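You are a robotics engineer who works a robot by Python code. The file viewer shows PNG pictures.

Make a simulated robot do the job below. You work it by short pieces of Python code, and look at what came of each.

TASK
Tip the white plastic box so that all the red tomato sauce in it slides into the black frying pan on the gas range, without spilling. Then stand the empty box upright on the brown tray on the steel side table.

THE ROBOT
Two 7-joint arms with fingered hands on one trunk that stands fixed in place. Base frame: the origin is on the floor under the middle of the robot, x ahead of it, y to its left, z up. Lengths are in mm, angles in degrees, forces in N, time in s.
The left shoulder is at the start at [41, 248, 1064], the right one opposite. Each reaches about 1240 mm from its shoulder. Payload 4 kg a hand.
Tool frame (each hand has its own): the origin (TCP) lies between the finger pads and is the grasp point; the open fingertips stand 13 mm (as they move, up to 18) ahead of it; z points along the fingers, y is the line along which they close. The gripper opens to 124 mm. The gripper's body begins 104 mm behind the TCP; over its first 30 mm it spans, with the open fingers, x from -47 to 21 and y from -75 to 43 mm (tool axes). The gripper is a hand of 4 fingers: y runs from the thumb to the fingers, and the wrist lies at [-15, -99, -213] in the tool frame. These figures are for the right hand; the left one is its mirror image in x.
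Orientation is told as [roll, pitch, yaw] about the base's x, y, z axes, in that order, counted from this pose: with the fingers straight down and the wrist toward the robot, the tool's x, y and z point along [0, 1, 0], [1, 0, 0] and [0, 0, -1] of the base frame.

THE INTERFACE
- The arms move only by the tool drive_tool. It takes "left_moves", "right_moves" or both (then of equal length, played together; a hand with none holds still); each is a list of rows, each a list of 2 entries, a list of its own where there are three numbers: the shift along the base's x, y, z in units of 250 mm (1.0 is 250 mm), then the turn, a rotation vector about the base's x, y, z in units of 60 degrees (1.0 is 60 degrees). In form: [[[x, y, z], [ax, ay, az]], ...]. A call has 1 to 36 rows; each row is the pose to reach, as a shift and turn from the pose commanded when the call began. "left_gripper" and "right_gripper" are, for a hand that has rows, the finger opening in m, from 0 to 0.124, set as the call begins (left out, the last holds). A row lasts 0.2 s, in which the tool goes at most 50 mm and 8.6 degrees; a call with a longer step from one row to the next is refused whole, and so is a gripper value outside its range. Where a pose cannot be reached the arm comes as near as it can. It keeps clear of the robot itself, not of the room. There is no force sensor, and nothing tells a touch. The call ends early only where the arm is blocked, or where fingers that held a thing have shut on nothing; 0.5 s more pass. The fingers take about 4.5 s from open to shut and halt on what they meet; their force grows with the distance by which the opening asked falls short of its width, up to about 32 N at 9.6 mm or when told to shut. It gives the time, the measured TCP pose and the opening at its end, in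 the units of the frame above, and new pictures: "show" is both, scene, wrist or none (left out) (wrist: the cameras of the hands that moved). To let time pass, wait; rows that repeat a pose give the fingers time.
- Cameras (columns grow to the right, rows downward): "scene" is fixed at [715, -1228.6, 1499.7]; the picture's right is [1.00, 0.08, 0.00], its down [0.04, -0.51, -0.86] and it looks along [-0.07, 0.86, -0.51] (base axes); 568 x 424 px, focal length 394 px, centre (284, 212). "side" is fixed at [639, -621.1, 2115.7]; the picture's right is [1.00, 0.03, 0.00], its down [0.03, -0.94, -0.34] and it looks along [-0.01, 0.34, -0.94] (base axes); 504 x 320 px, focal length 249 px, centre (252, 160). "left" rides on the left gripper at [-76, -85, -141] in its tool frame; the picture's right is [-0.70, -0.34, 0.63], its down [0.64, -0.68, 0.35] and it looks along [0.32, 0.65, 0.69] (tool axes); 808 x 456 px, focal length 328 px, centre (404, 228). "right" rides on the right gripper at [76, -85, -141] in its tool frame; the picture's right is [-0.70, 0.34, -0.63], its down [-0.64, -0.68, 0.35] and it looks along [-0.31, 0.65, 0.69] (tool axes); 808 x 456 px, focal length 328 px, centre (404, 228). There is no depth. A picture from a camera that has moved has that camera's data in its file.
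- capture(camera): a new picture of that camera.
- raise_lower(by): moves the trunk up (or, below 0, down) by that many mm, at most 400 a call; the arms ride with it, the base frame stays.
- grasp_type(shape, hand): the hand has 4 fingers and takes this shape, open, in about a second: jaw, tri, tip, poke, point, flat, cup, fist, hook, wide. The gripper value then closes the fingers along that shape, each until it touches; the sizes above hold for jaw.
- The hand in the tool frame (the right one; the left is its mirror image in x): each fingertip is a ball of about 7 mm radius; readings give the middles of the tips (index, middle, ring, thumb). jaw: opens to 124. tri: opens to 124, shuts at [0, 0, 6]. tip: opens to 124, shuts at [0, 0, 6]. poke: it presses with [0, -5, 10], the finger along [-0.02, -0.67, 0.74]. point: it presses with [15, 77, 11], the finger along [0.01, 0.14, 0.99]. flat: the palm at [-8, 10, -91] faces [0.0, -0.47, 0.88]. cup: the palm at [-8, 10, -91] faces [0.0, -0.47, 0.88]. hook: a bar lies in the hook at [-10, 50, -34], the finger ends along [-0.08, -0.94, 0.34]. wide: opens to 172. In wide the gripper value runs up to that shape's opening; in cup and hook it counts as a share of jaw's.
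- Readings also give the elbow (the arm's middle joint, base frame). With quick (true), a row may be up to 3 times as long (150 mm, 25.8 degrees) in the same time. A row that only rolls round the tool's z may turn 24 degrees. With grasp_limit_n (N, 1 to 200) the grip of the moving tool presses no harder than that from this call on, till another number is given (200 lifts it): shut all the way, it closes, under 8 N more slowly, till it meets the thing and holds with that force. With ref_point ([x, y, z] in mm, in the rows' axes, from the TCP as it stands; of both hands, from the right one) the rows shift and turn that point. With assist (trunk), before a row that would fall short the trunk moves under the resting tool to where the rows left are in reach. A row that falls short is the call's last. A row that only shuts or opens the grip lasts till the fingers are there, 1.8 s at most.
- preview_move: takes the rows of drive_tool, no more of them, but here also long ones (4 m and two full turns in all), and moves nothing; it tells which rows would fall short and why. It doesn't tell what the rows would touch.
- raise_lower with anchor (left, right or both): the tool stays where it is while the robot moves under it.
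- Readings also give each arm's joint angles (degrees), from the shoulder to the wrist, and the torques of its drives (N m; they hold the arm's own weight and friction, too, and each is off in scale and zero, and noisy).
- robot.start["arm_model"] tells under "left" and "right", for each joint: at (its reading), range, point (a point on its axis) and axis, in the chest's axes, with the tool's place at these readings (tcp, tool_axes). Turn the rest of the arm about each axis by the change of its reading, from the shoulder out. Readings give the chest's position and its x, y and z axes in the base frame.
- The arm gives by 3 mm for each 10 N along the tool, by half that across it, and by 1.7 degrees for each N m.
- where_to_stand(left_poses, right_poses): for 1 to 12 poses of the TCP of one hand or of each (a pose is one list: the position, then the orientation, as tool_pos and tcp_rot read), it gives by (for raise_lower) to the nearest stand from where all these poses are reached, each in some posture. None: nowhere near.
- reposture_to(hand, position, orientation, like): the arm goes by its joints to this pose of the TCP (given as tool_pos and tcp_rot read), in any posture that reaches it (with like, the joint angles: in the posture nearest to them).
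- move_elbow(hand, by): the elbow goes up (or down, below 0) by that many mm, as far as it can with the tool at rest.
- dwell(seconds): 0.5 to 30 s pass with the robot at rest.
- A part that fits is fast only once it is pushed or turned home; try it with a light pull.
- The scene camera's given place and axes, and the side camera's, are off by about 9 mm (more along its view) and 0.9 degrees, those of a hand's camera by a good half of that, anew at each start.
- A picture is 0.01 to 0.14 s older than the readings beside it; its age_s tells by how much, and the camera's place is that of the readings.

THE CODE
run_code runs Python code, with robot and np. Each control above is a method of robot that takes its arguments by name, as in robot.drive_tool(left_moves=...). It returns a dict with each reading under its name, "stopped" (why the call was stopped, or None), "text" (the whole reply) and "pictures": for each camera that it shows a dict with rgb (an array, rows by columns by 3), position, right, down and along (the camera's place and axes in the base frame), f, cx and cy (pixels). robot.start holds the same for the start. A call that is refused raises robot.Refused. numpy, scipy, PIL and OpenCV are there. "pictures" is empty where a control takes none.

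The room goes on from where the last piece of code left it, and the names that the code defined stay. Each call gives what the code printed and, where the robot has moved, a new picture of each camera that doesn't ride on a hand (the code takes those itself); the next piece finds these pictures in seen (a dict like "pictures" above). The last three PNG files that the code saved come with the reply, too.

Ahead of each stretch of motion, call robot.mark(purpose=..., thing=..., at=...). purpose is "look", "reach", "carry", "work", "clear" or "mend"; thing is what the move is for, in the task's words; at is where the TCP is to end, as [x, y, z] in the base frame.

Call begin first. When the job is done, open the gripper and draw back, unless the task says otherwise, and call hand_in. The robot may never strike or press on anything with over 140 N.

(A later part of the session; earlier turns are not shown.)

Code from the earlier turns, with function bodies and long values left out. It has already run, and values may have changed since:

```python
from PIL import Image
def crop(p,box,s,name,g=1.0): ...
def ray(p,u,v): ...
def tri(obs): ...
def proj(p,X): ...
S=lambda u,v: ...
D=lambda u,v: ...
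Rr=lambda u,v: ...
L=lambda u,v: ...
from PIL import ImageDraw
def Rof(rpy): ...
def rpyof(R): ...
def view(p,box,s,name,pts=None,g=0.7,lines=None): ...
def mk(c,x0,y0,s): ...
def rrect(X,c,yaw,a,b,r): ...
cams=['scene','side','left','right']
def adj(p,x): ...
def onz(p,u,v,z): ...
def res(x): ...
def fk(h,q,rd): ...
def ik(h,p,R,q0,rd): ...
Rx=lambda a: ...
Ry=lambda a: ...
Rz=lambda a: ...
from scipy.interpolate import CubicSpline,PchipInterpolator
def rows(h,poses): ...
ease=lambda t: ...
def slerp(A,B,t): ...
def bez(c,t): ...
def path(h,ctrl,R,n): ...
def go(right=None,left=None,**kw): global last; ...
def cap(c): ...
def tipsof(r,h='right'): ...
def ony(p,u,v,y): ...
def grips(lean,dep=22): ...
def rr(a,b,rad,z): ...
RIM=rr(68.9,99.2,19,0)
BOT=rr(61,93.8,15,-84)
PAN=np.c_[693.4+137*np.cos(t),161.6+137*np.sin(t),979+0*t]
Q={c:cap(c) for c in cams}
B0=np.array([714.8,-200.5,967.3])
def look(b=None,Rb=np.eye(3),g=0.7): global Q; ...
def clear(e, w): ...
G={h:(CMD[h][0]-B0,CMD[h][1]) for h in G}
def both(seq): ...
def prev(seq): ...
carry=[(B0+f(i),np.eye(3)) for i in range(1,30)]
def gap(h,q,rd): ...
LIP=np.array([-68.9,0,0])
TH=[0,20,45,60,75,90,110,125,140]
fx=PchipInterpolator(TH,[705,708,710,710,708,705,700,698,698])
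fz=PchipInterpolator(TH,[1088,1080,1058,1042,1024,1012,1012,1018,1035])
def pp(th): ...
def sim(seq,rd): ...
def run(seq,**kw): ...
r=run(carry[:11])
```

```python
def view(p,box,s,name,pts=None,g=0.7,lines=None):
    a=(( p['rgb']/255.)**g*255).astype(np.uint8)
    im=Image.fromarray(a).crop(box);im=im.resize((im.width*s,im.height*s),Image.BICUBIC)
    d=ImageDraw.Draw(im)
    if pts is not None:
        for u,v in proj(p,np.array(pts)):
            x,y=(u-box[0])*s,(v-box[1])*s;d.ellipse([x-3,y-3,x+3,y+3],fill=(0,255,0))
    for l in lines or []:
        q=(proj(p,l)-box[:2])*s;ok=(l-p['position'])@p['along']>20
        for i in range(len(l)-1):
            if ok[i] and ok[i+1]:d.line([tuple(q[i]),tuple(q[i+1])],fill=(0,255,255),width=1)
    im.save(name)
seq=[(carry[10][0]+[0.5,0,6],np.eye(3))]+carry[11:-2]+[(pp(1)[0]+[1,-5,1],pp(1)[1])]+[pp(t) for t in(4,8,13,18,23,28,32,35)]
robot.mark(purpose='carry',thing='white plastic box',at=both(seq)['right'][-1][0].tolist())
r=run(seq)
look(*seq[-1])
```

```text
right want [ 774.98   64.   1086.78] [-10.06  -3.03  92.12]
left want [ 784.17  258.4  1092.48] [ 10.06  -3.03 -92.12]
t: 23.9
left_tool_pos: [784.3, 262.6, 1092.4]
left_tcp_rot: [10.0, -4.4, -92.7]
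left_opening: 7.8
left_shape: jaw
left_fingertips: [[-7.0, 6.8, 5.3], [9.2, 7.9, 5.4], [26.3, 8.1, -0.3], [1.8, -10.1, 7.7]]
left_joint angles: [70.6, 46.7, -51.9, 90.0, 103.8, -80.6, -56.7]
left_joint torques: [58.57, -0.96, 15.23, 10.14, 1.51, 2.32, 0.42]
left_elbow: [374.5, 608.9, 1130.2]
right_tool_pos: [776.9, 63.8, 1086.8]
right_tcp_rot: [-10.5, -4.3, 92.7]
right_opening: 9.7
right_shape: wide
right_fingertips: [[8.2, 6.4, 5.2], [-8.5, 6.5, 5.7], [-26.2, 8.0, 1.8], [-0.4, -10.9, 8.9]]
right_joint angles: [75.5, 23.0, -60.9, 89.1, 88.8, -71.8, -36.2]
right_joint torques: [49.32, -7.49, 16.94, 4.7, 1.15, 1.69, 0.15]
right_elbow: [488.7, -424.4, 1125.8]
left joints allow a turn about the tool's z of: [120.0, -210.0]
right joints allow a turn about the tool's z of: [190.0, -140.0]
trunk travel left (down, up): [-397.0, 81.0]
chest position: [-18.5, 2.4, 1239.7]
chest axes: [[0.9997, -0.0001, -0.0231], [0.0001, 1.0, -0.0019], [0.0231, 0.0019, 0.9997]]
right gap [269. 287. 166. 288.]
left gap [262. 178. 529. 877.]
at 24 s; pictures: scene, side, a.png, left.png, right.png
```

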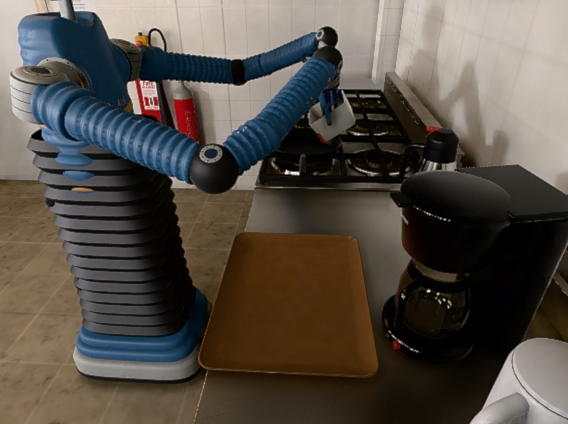

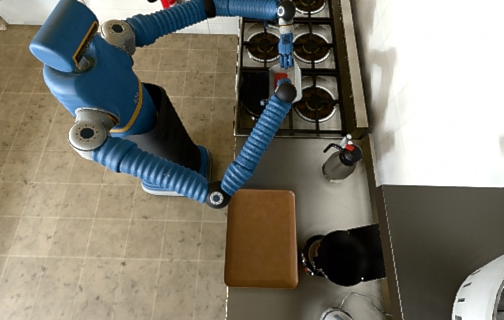

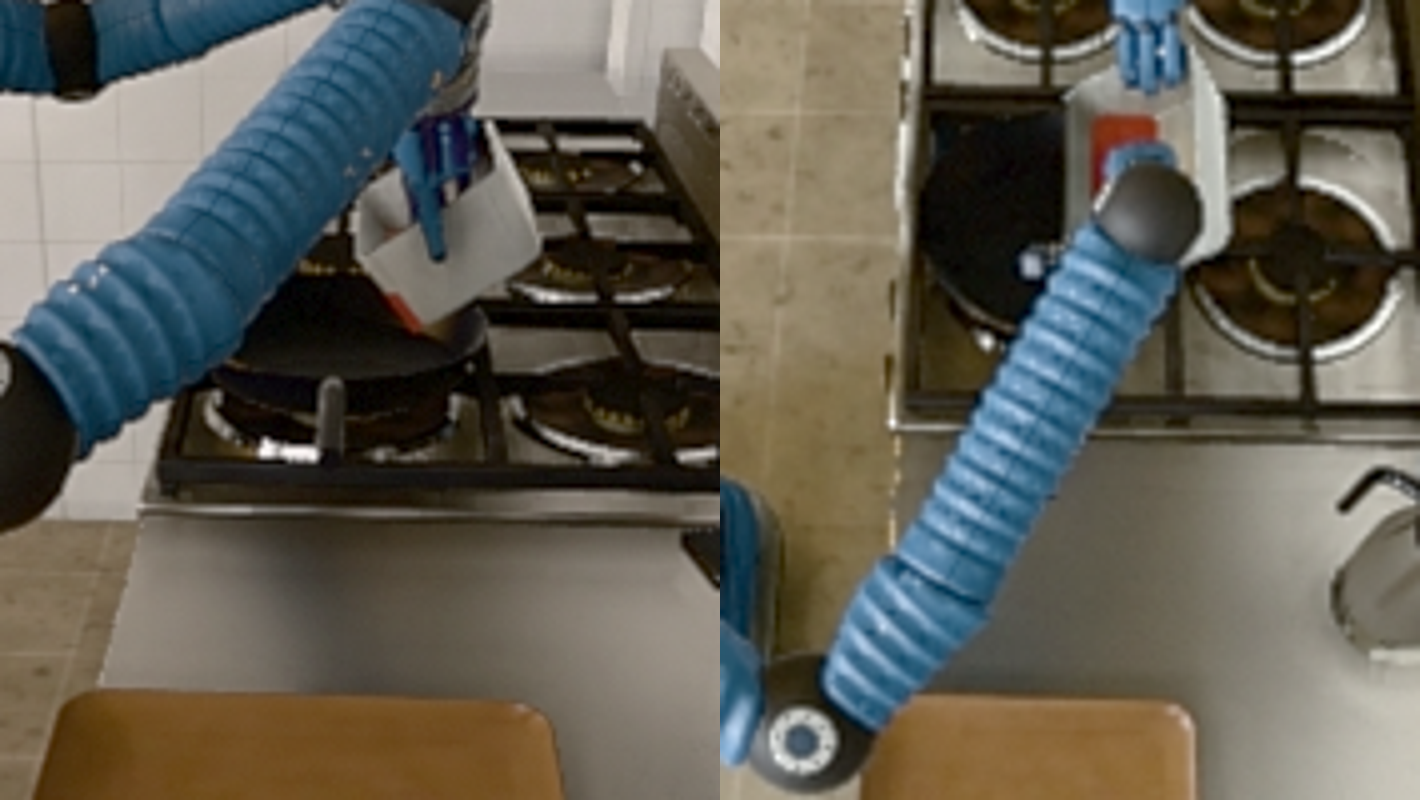

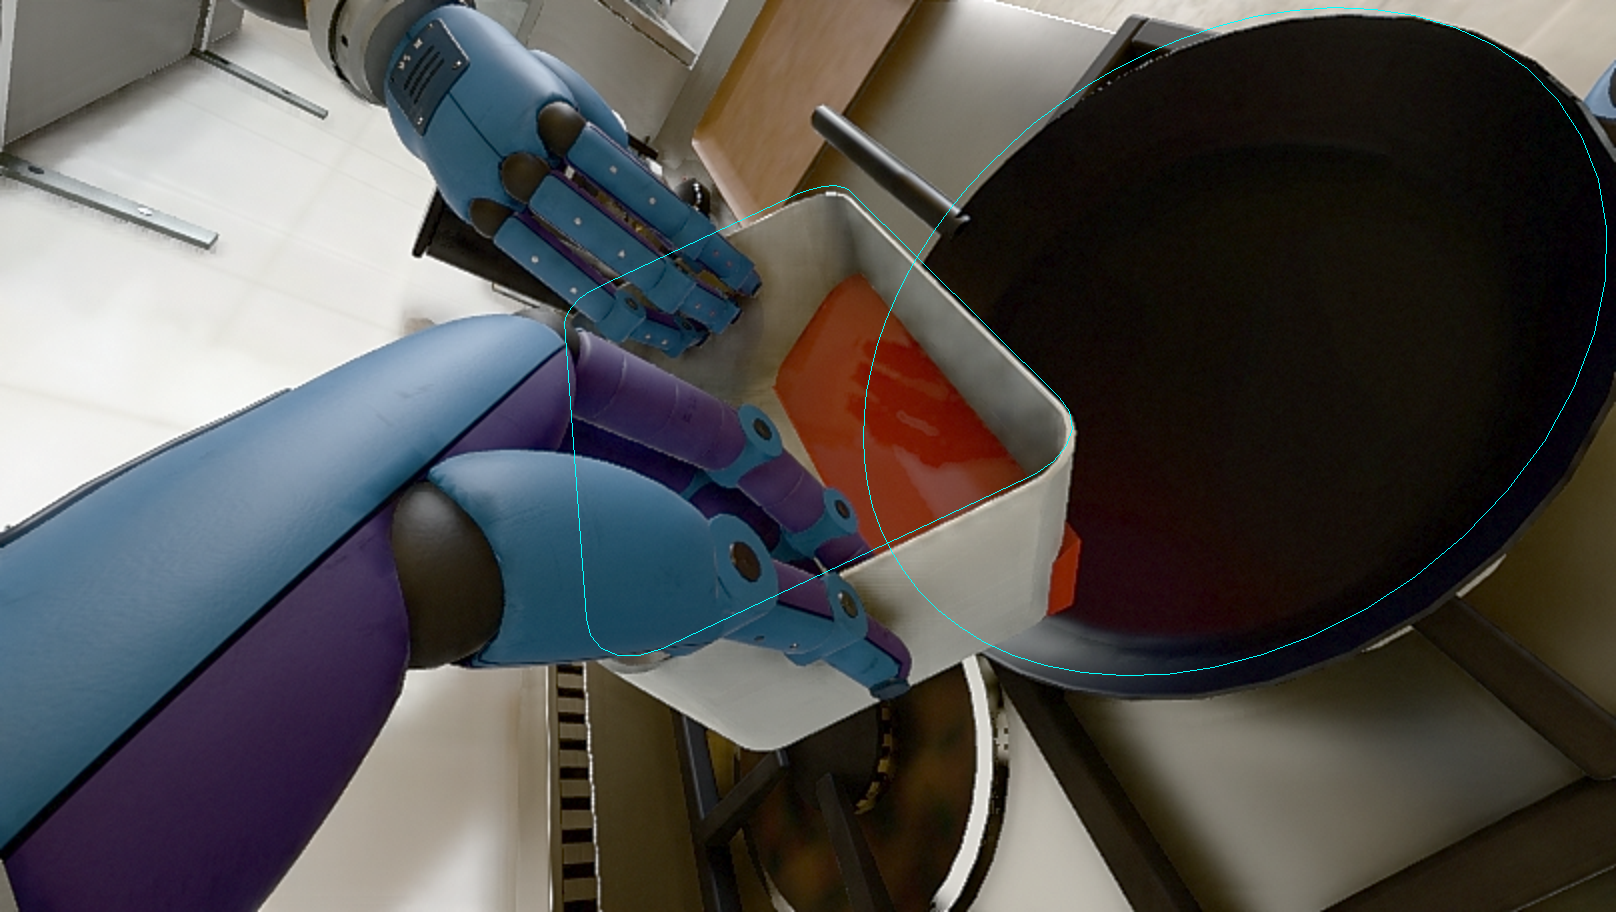

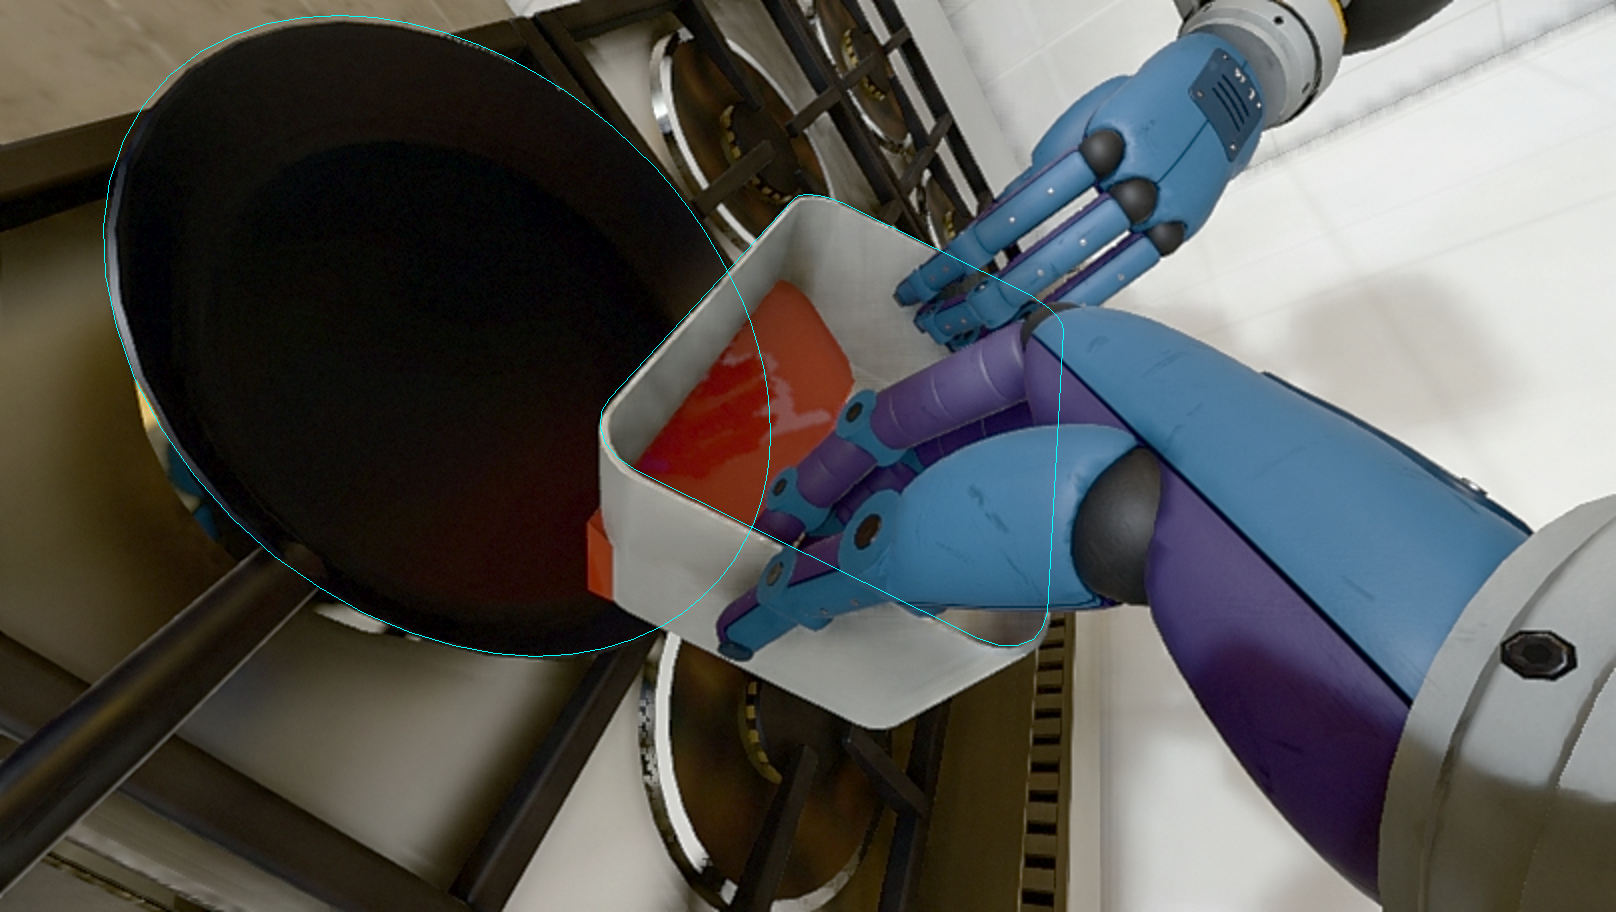

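```python
def pp(th):
    Rb=Ry(-th);return np.array([fx(th)-np.interp(th,[35,55],[0,3]),np.interp(th,[35,55],[161,163.5]),fz(th)])-Rb@LIP,Rb
ang=PchipInterpolator([0,2,8,14,36],[35,39,53,60,78])(np.arange(1,37))
seq=[pp(t) for t in ang]
m=both(seq);pv=robot.preview_move(right_moves=rows('right',m['right']),left_moves=rows('left',m['left']))['text'];print(pv)
assert 'every row is in reach' in pv
robot.mark(purpose='work',thing='white plastic box: tip the red tomato sauce into the black frying pan',at=m['right'][-1][0].tolist())
r=run(seq)
look(*seq[-1])
```

```text
every row is in reach
left fingertips at the last pose, as now bent (base frame): [[742.0, 254.0, 1081.0], [752.0, 252.0, 1094.0], [758.0, 252.0, 1110.0], [750.0, 270.0, 1085.0]]
right fingertips at the last pose, as now bent (base frame): [[739.0, 73.0, 1069.0], [750.0, 75.0, 1083.0], [757.0, 75.0, 1099.0], [749.0, 57.0, 1073.0]]
right want [ 739.49   66.5  1079.31] [-53.02  -0.77  93.62]
left want [ 742.33  260.9  1089.75] [ 53.02  -0.77 -93.62]
t: 31.4
left_tool_pos: [743.0, 264.8, 1089.1]
left_tcp_rot: [52.6, -1.1, -94.9]
left_opening: 8.2
left_shape: jaw
left_fingertips: [[-7.0, 6.8, 5.3], [9.2, 7.9, 5.4], [26.2, 7.7, 0.9], [0.9, -11.0, 8.3]]
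left_joint angles: [54.8, 61.6, -46.5, 117.0, 81.1, -44.9, -66.1]
left_joint torques: [42.35, 6.7, 15.65, 8.02, 0.62, 2.79, 0.45]
left_elbow: [249.5, 694.7, 1105.1]
right_tool_pos: [739.4, 67.4, 1077.8]
right_tcp_rot: [-53.0, -1.2, 95.0]
right_opening: 8.6
right_shape: wide
right_fingertips: [[9.4, 7.2, 5.1], [-8.7, 6.8, 6.2], [-26.3, 6.3, 1.0], [0.5, -9.6, 8.4]]
right_joint angles: [68.2, 31.1, -65.6, 114.5, 45.4, -53.8, -30.9]
right_joint torques: [42.01, -4.43, 16.85, 4.1, 0.08, 2.0, 0.09]
right_elbow: [447.5, -487.8, 1079.4]
left joints allow a turn about the tool's z of: [200.0, -140.0]
right joints allow a turn about the tool's z of: [110.0, -220.0]
trunk travel left (down, up): [-397.0, 81.0]
chest position: [-20.5, 2.8, 1241.2]
chest axes: [[0.9998, -0.0001, -0.0214], [0.0001, 1.0, -0.0021], [0.0214, 0.0021, 0.9998]]
right gap [212. 230. 123. 326.]
left gap [226. 205. 486. 911.]
at 33 s; pictures: scene, side, a.png, left.png, right.png
```

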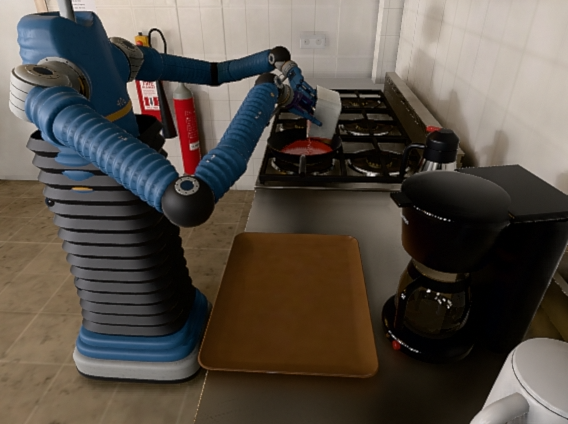

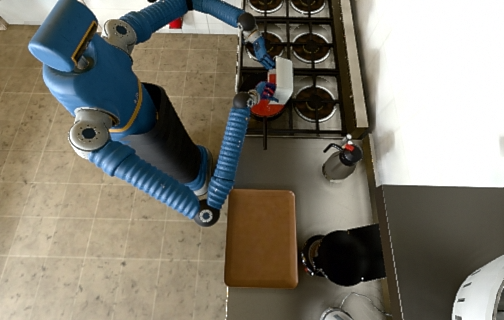

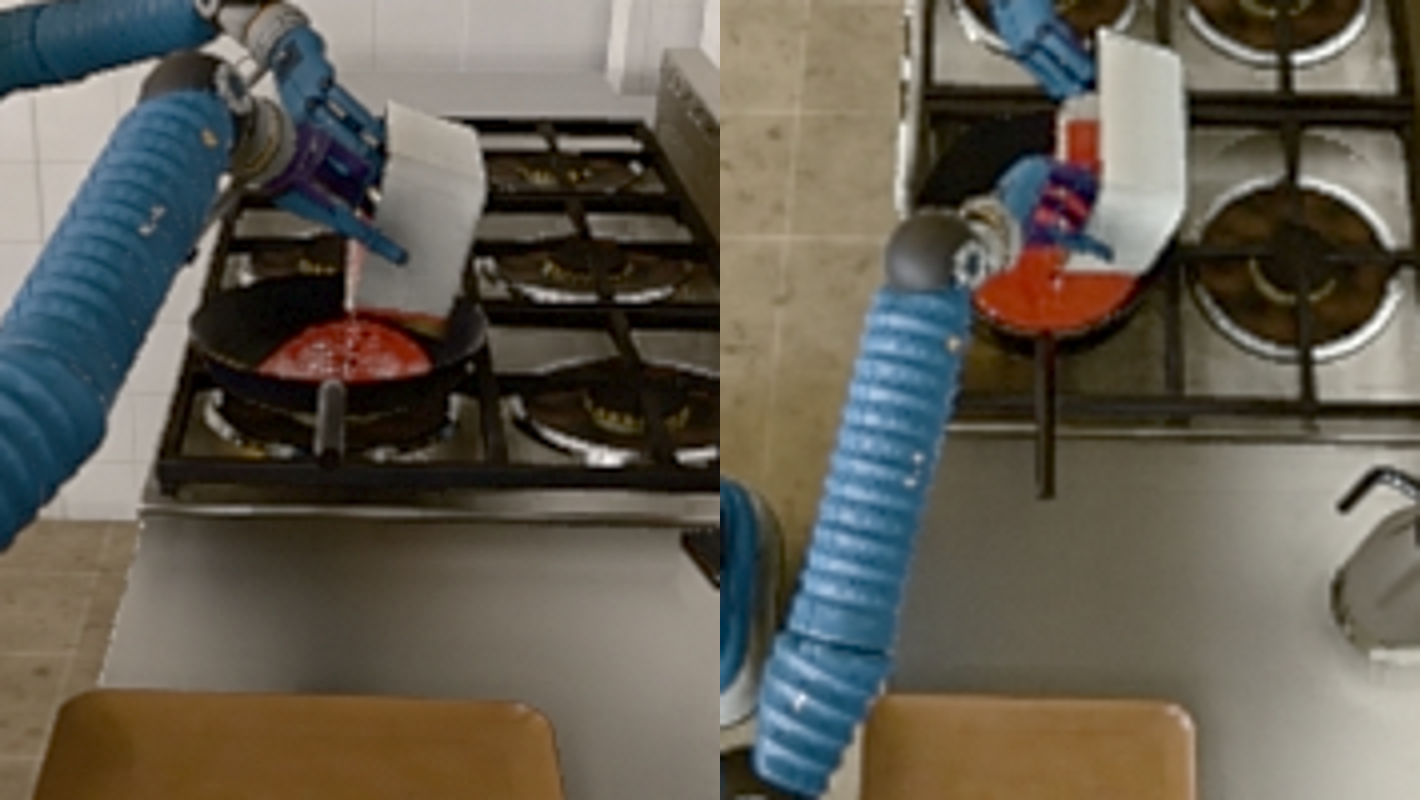

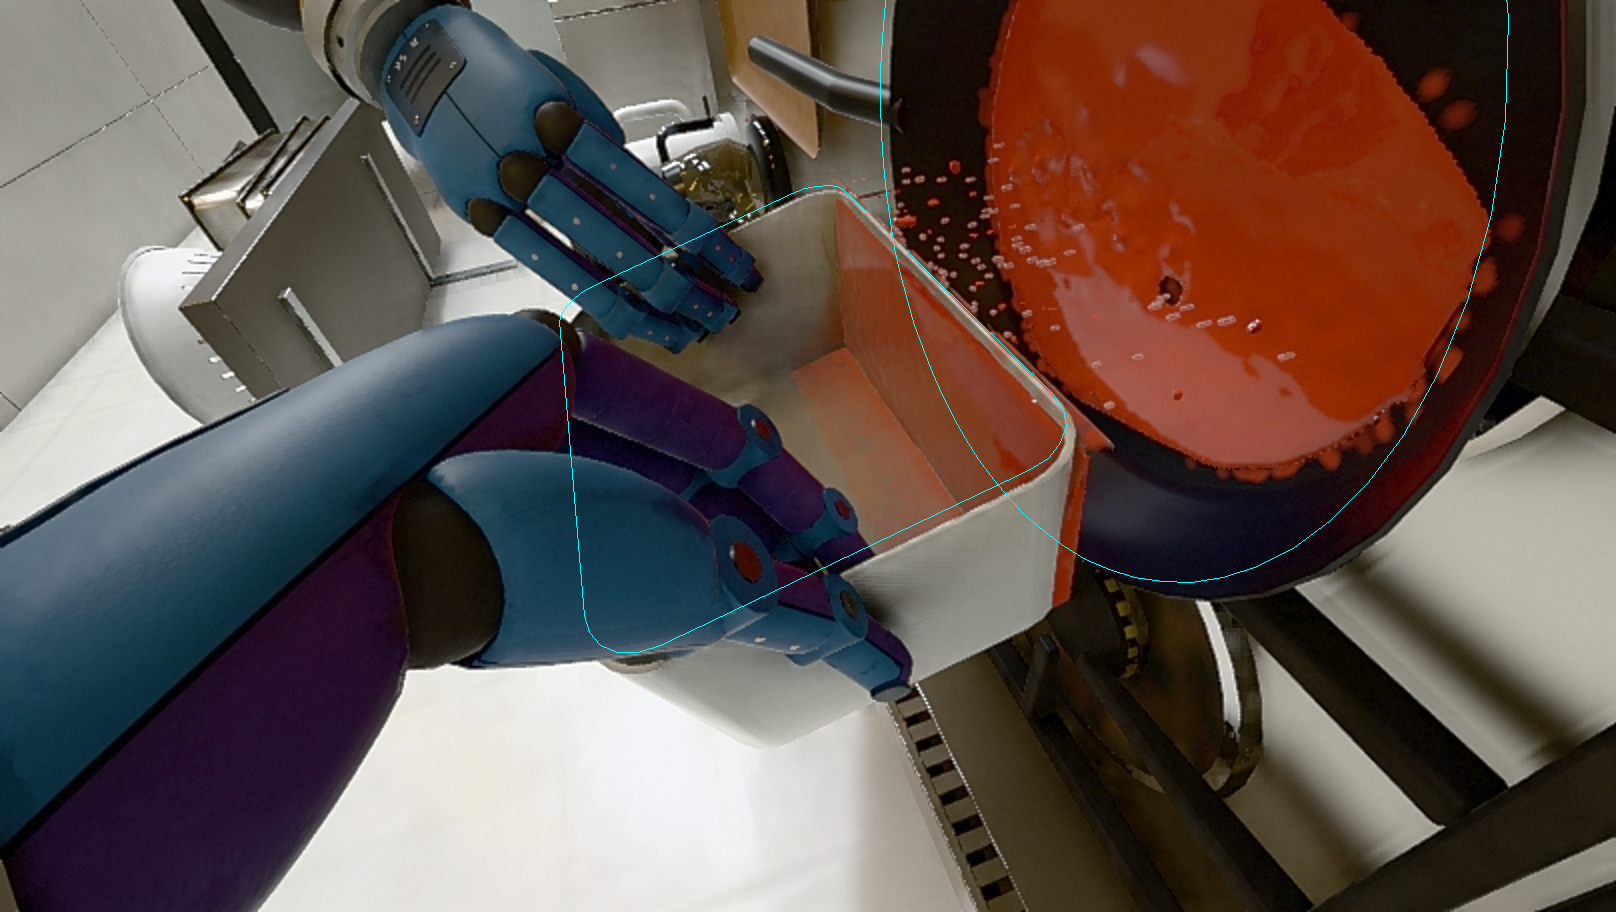

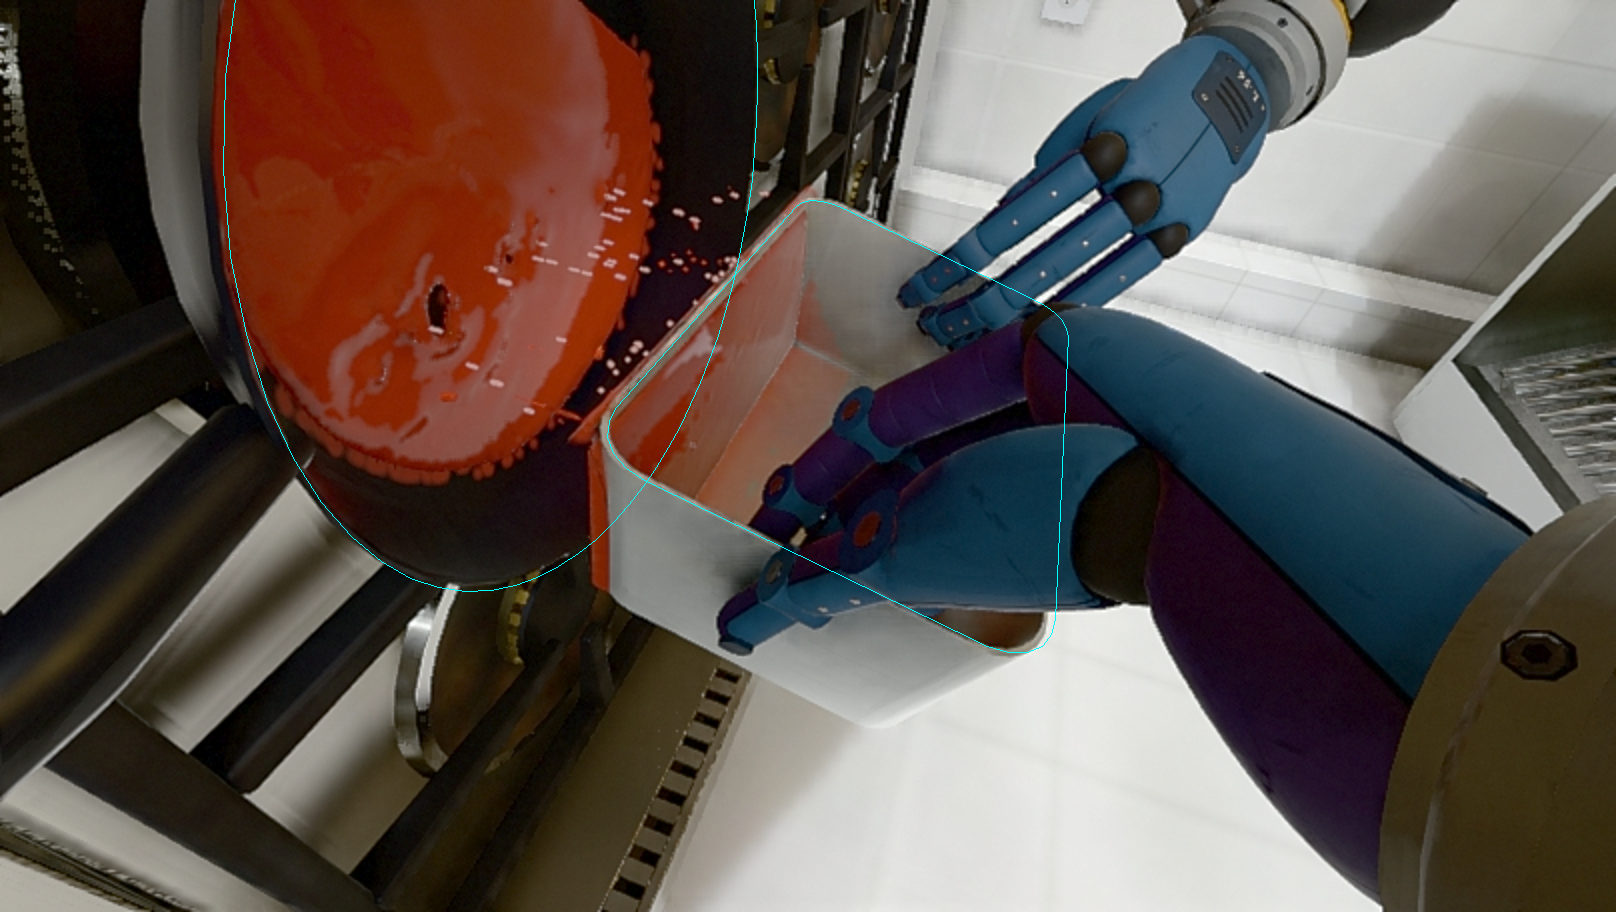

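```python
ang=PchipInterpolator([0,10,22,26],[78,90,113,118])(np.arange(1,27))
seq=[pp(t) for t in ang]
m=both(seq);pv=robot.preview_move(right_moves=rows('right',m['right']),left_moves=rows('left',m['left']))['text'];print(pv)
assert 'every row is in reach' in pv
robot.mark(purpose='work',thing='white plastic box: tip the red tomato sauce into the black frying pan',at=m['right'][-1][0].tolist())
r=run(seq)
PAN_=PAN
def look(b=None,Rb=np.eye(3),g=0.7):
    global Q
    Q={c:cap(c) for c in cams};ln=([b+RIM@Rb.T] if b is not None else [])
    view(Q['scene'],(220,60,400,260),4,'s1.bmp',g=g);view(Q['side'],(200,50,340,210),5,'s2.bmp',g=g)
    Image.fromarray(np.hstack([np.array(Image.open('s1.bmp')),np.array(Image.open('s2.bmp'))])).save('a.png')
    for c in['left','right']:view(Q[c],(0,0,808,456),2,c+'.png',lines=ln,g=g)
look()
```

```text
every row is in reach
left fingertips at the last pose, as now bent (base frame): [[686.0, 254.0, 1081.0], [685.0, 252.0, 1101.0], [680.0, 252.0, 1116.0], [689.0, 271.0, 1092.0]]
right fingertips at the last pose, as now bent (base frame): [[691.0, 74.0, 1072.0], [691.0, 75.0, 1090.0], [685.0, 75.0, 1106.0], [696.0, 58.0, 1081.0]]
right want [ 684.88   66.5  1081.36] [-92.95   1.74  93.27]
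left want [ 680.34  260.9  1091.18] [ 92.95   1.74 -93.27]
t: 42.6
left_tool_pos: [679.0, 264.6, 1090.8]
left_tcp_rot: [92.7, 2.3, -94.8]
left_opening: 7.6
left_shape: jaw
left_fingertips: [[-8.4, 7.1, 4.3], [9.2, 7.9, 5.4], [26.2, 7.7, 0.9], [0.1, -10.8, 8.0]]
left_joint angles: [22.8, 64.9, -29.8, 129.3, 32.0, -11.3, -58.1]
left_joint torques: [27.43, 17.1, 12.95, 12.93, 0.17, 2.56, 0.45]
left_elbow: [131.8, 710.8, 1030.2]
right_tool_pos: [684.1, 66.6, 1081.6]
right_tcp_rot: [-92.6, 2.5, 94.8]
right_opening: 7.4
right_shape: wide
right_fingertips: [[9.4, 7.2, 5.1], [-8.5, 7.0, 5.0], [-26.0, 6.1, 0.9], [0.6, -12.0, 7.5]]
right_joint angles: [51.4, 32.9, -66.1, 125.5, -8.0, -42.2, -29.8]
right_joint torques: [35.06, -1.46, 14.37, 7.21, -0.33, 1.34, 0.07]
right_elbow: [372.1, -501.9, 960.3]
left joints allow a turn about the tool's z of: [180.0, -100.0]
right joints allow a turn about the tool's z of: [50.0, -190.0]
trunk travel left (down, up): [-397.0, 81.0]
chest position: [-22.5, 3.2, 1239.3]
chest axes: [[0.9998, -0.0001, -0.0206], [0.0, 1.0, -0.002], [0.0206, 0.002, 0.9998]]
right gap [151. 121.  73. 401.]
left gap [166. 134. 421. 951.]
at 44 s; pictures: scene, side, a.png, left.png, right.png
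```

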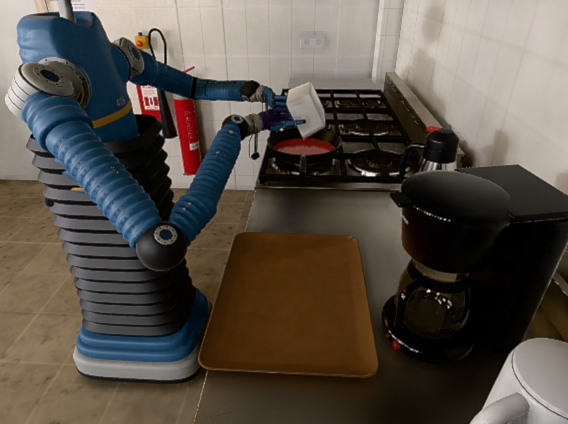

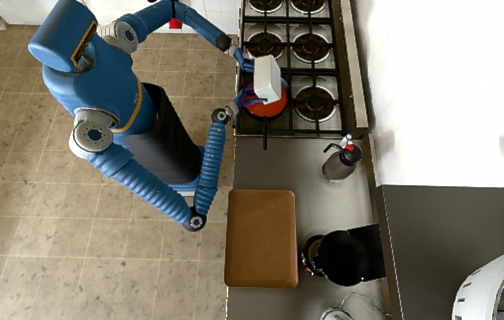

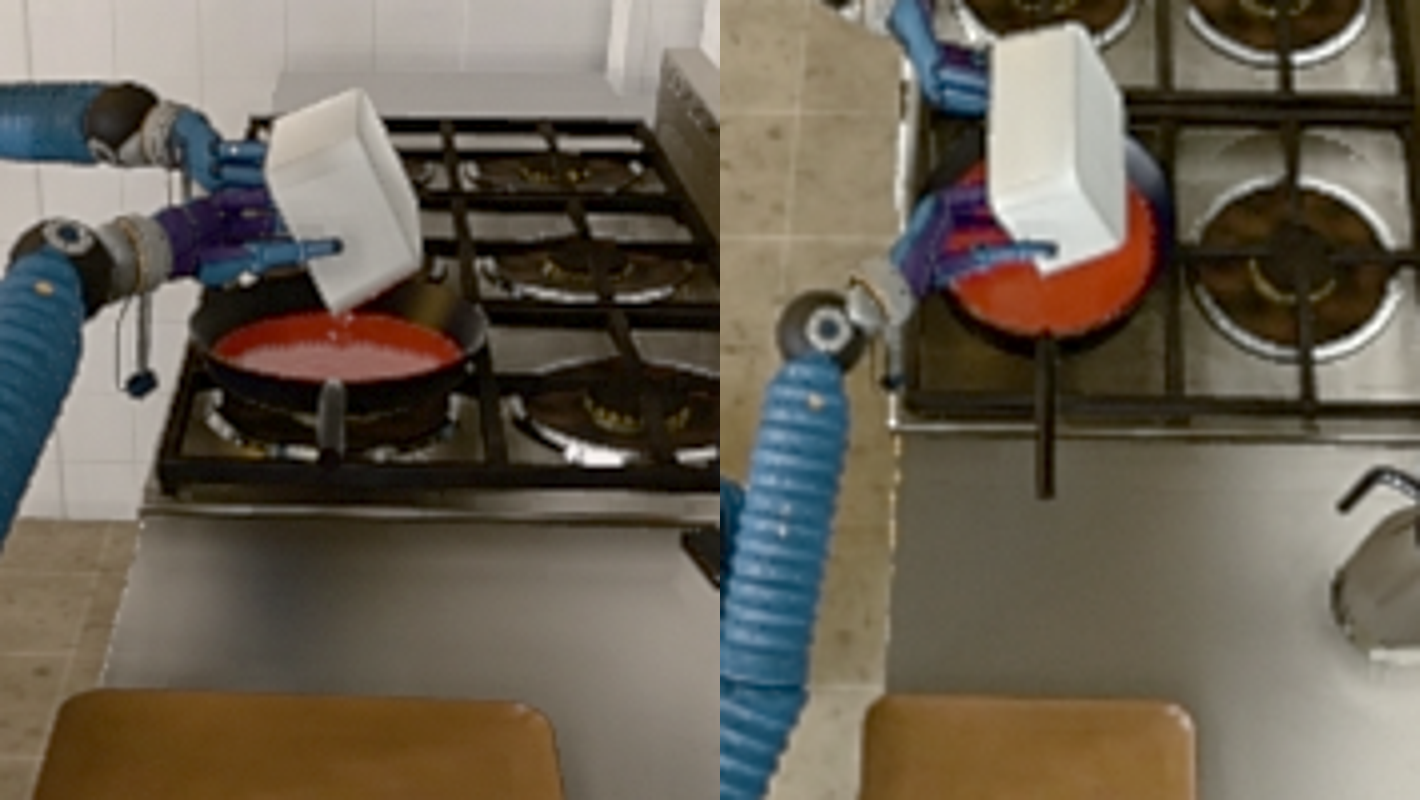

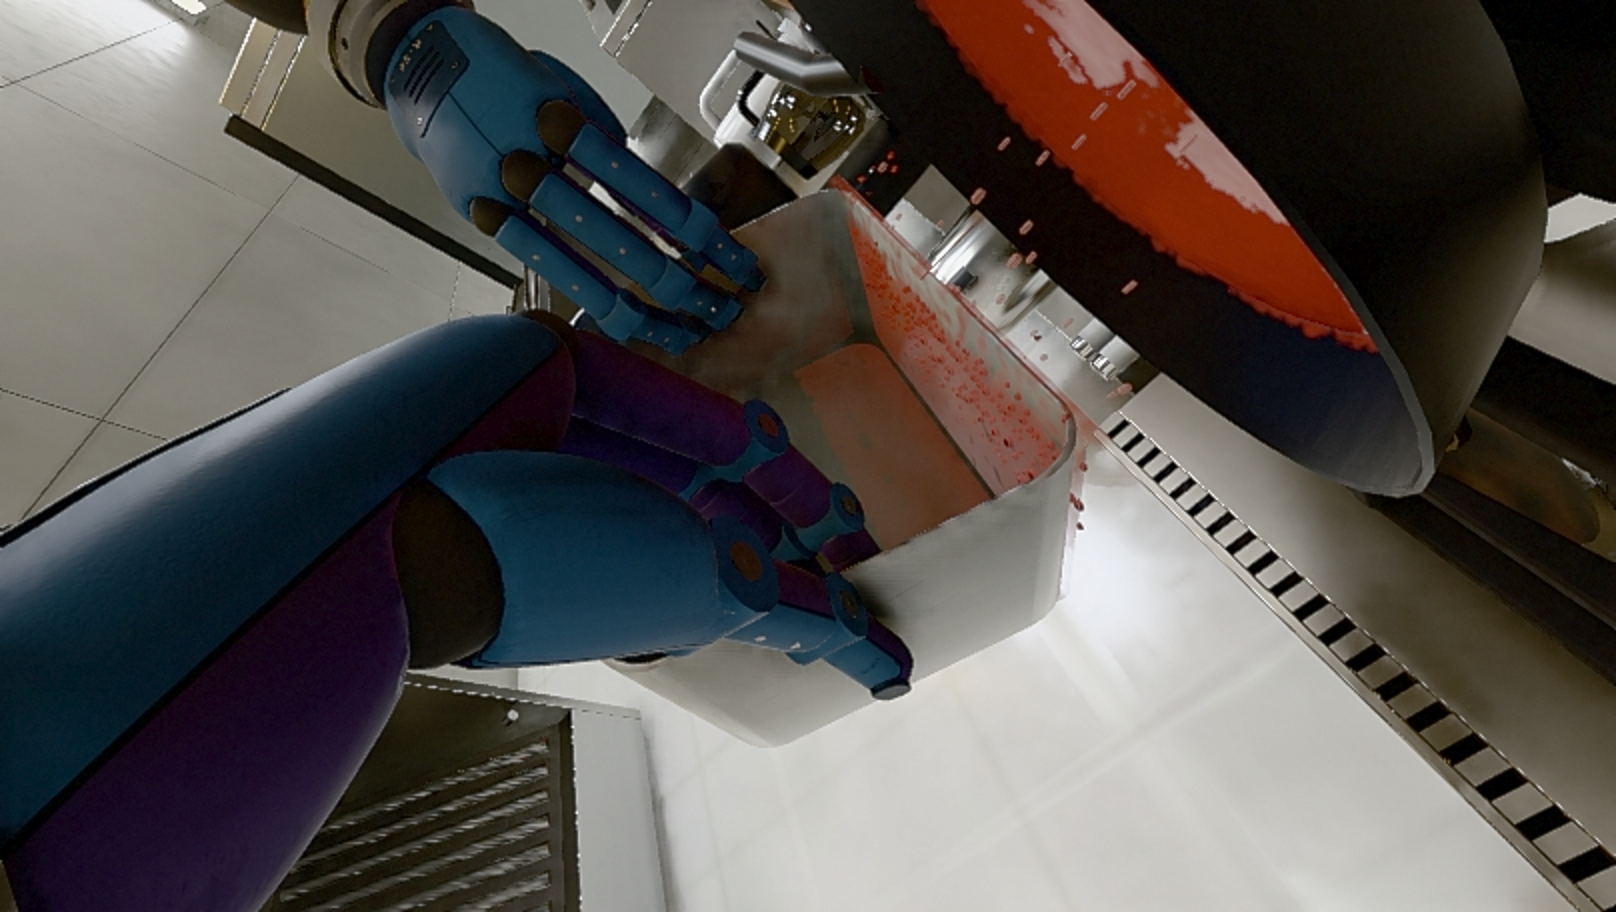

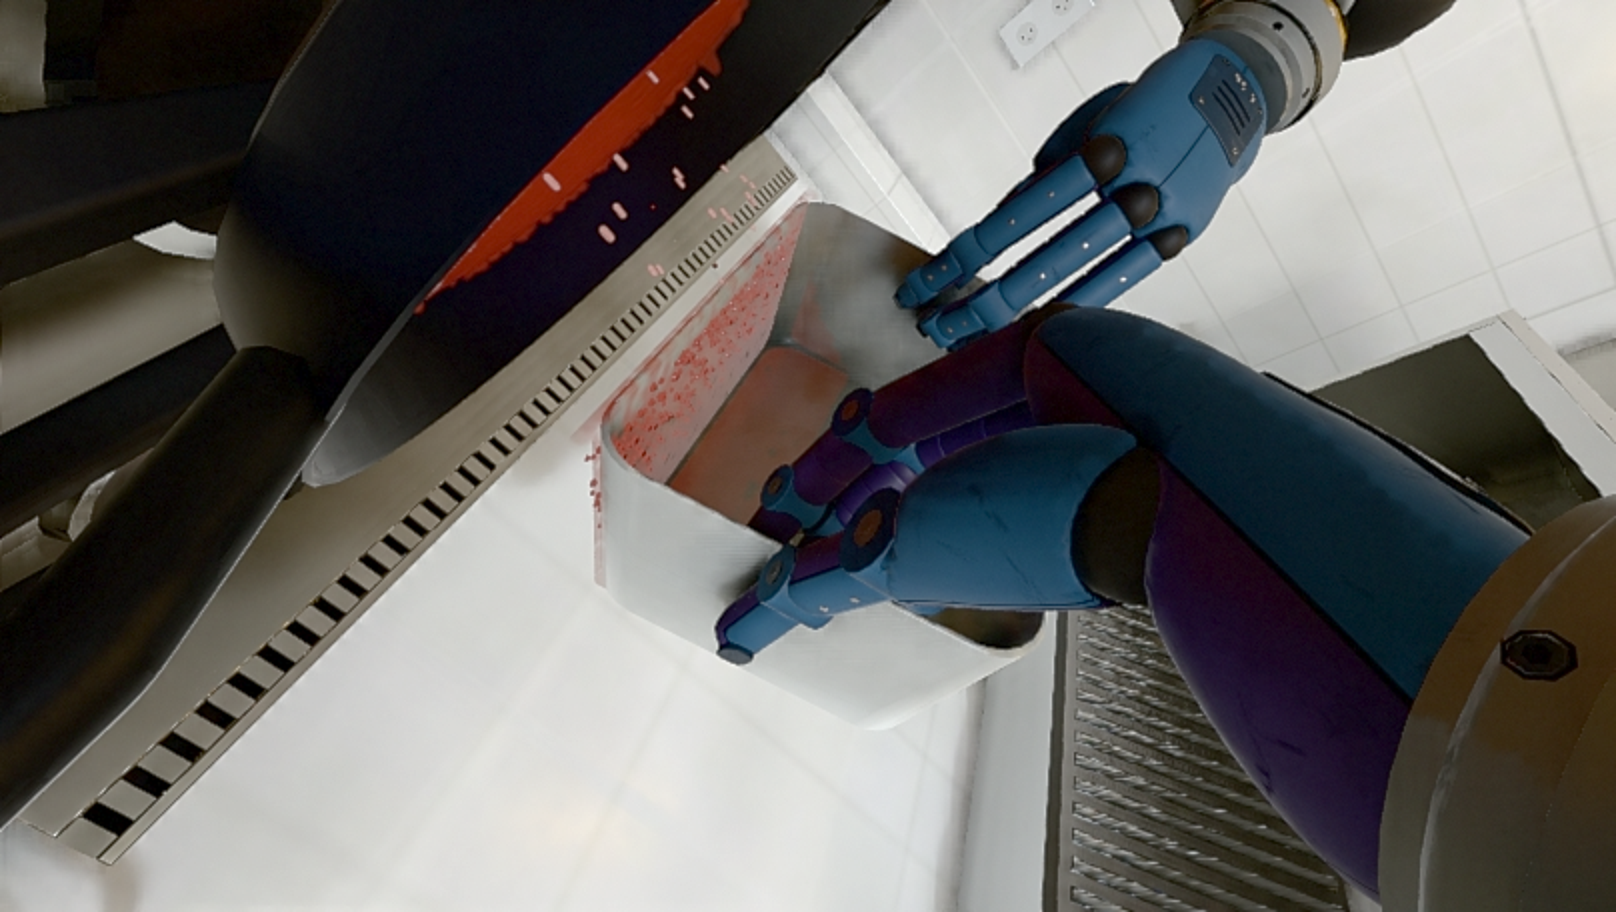

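```python
r=robot.dwell(seconds=7)
print(r['t'],r['left_tool_pos'],r['right_tool_pos'],r['right_elbow'])
look()
```

```text
54.0 [679.0, 264.6, 1090.8] [684.6, 66.3, 1081.4] [372.1, -501.9, 960.3]
at 54 s; pictures: scene, side, a.png, left.png, right.png
```

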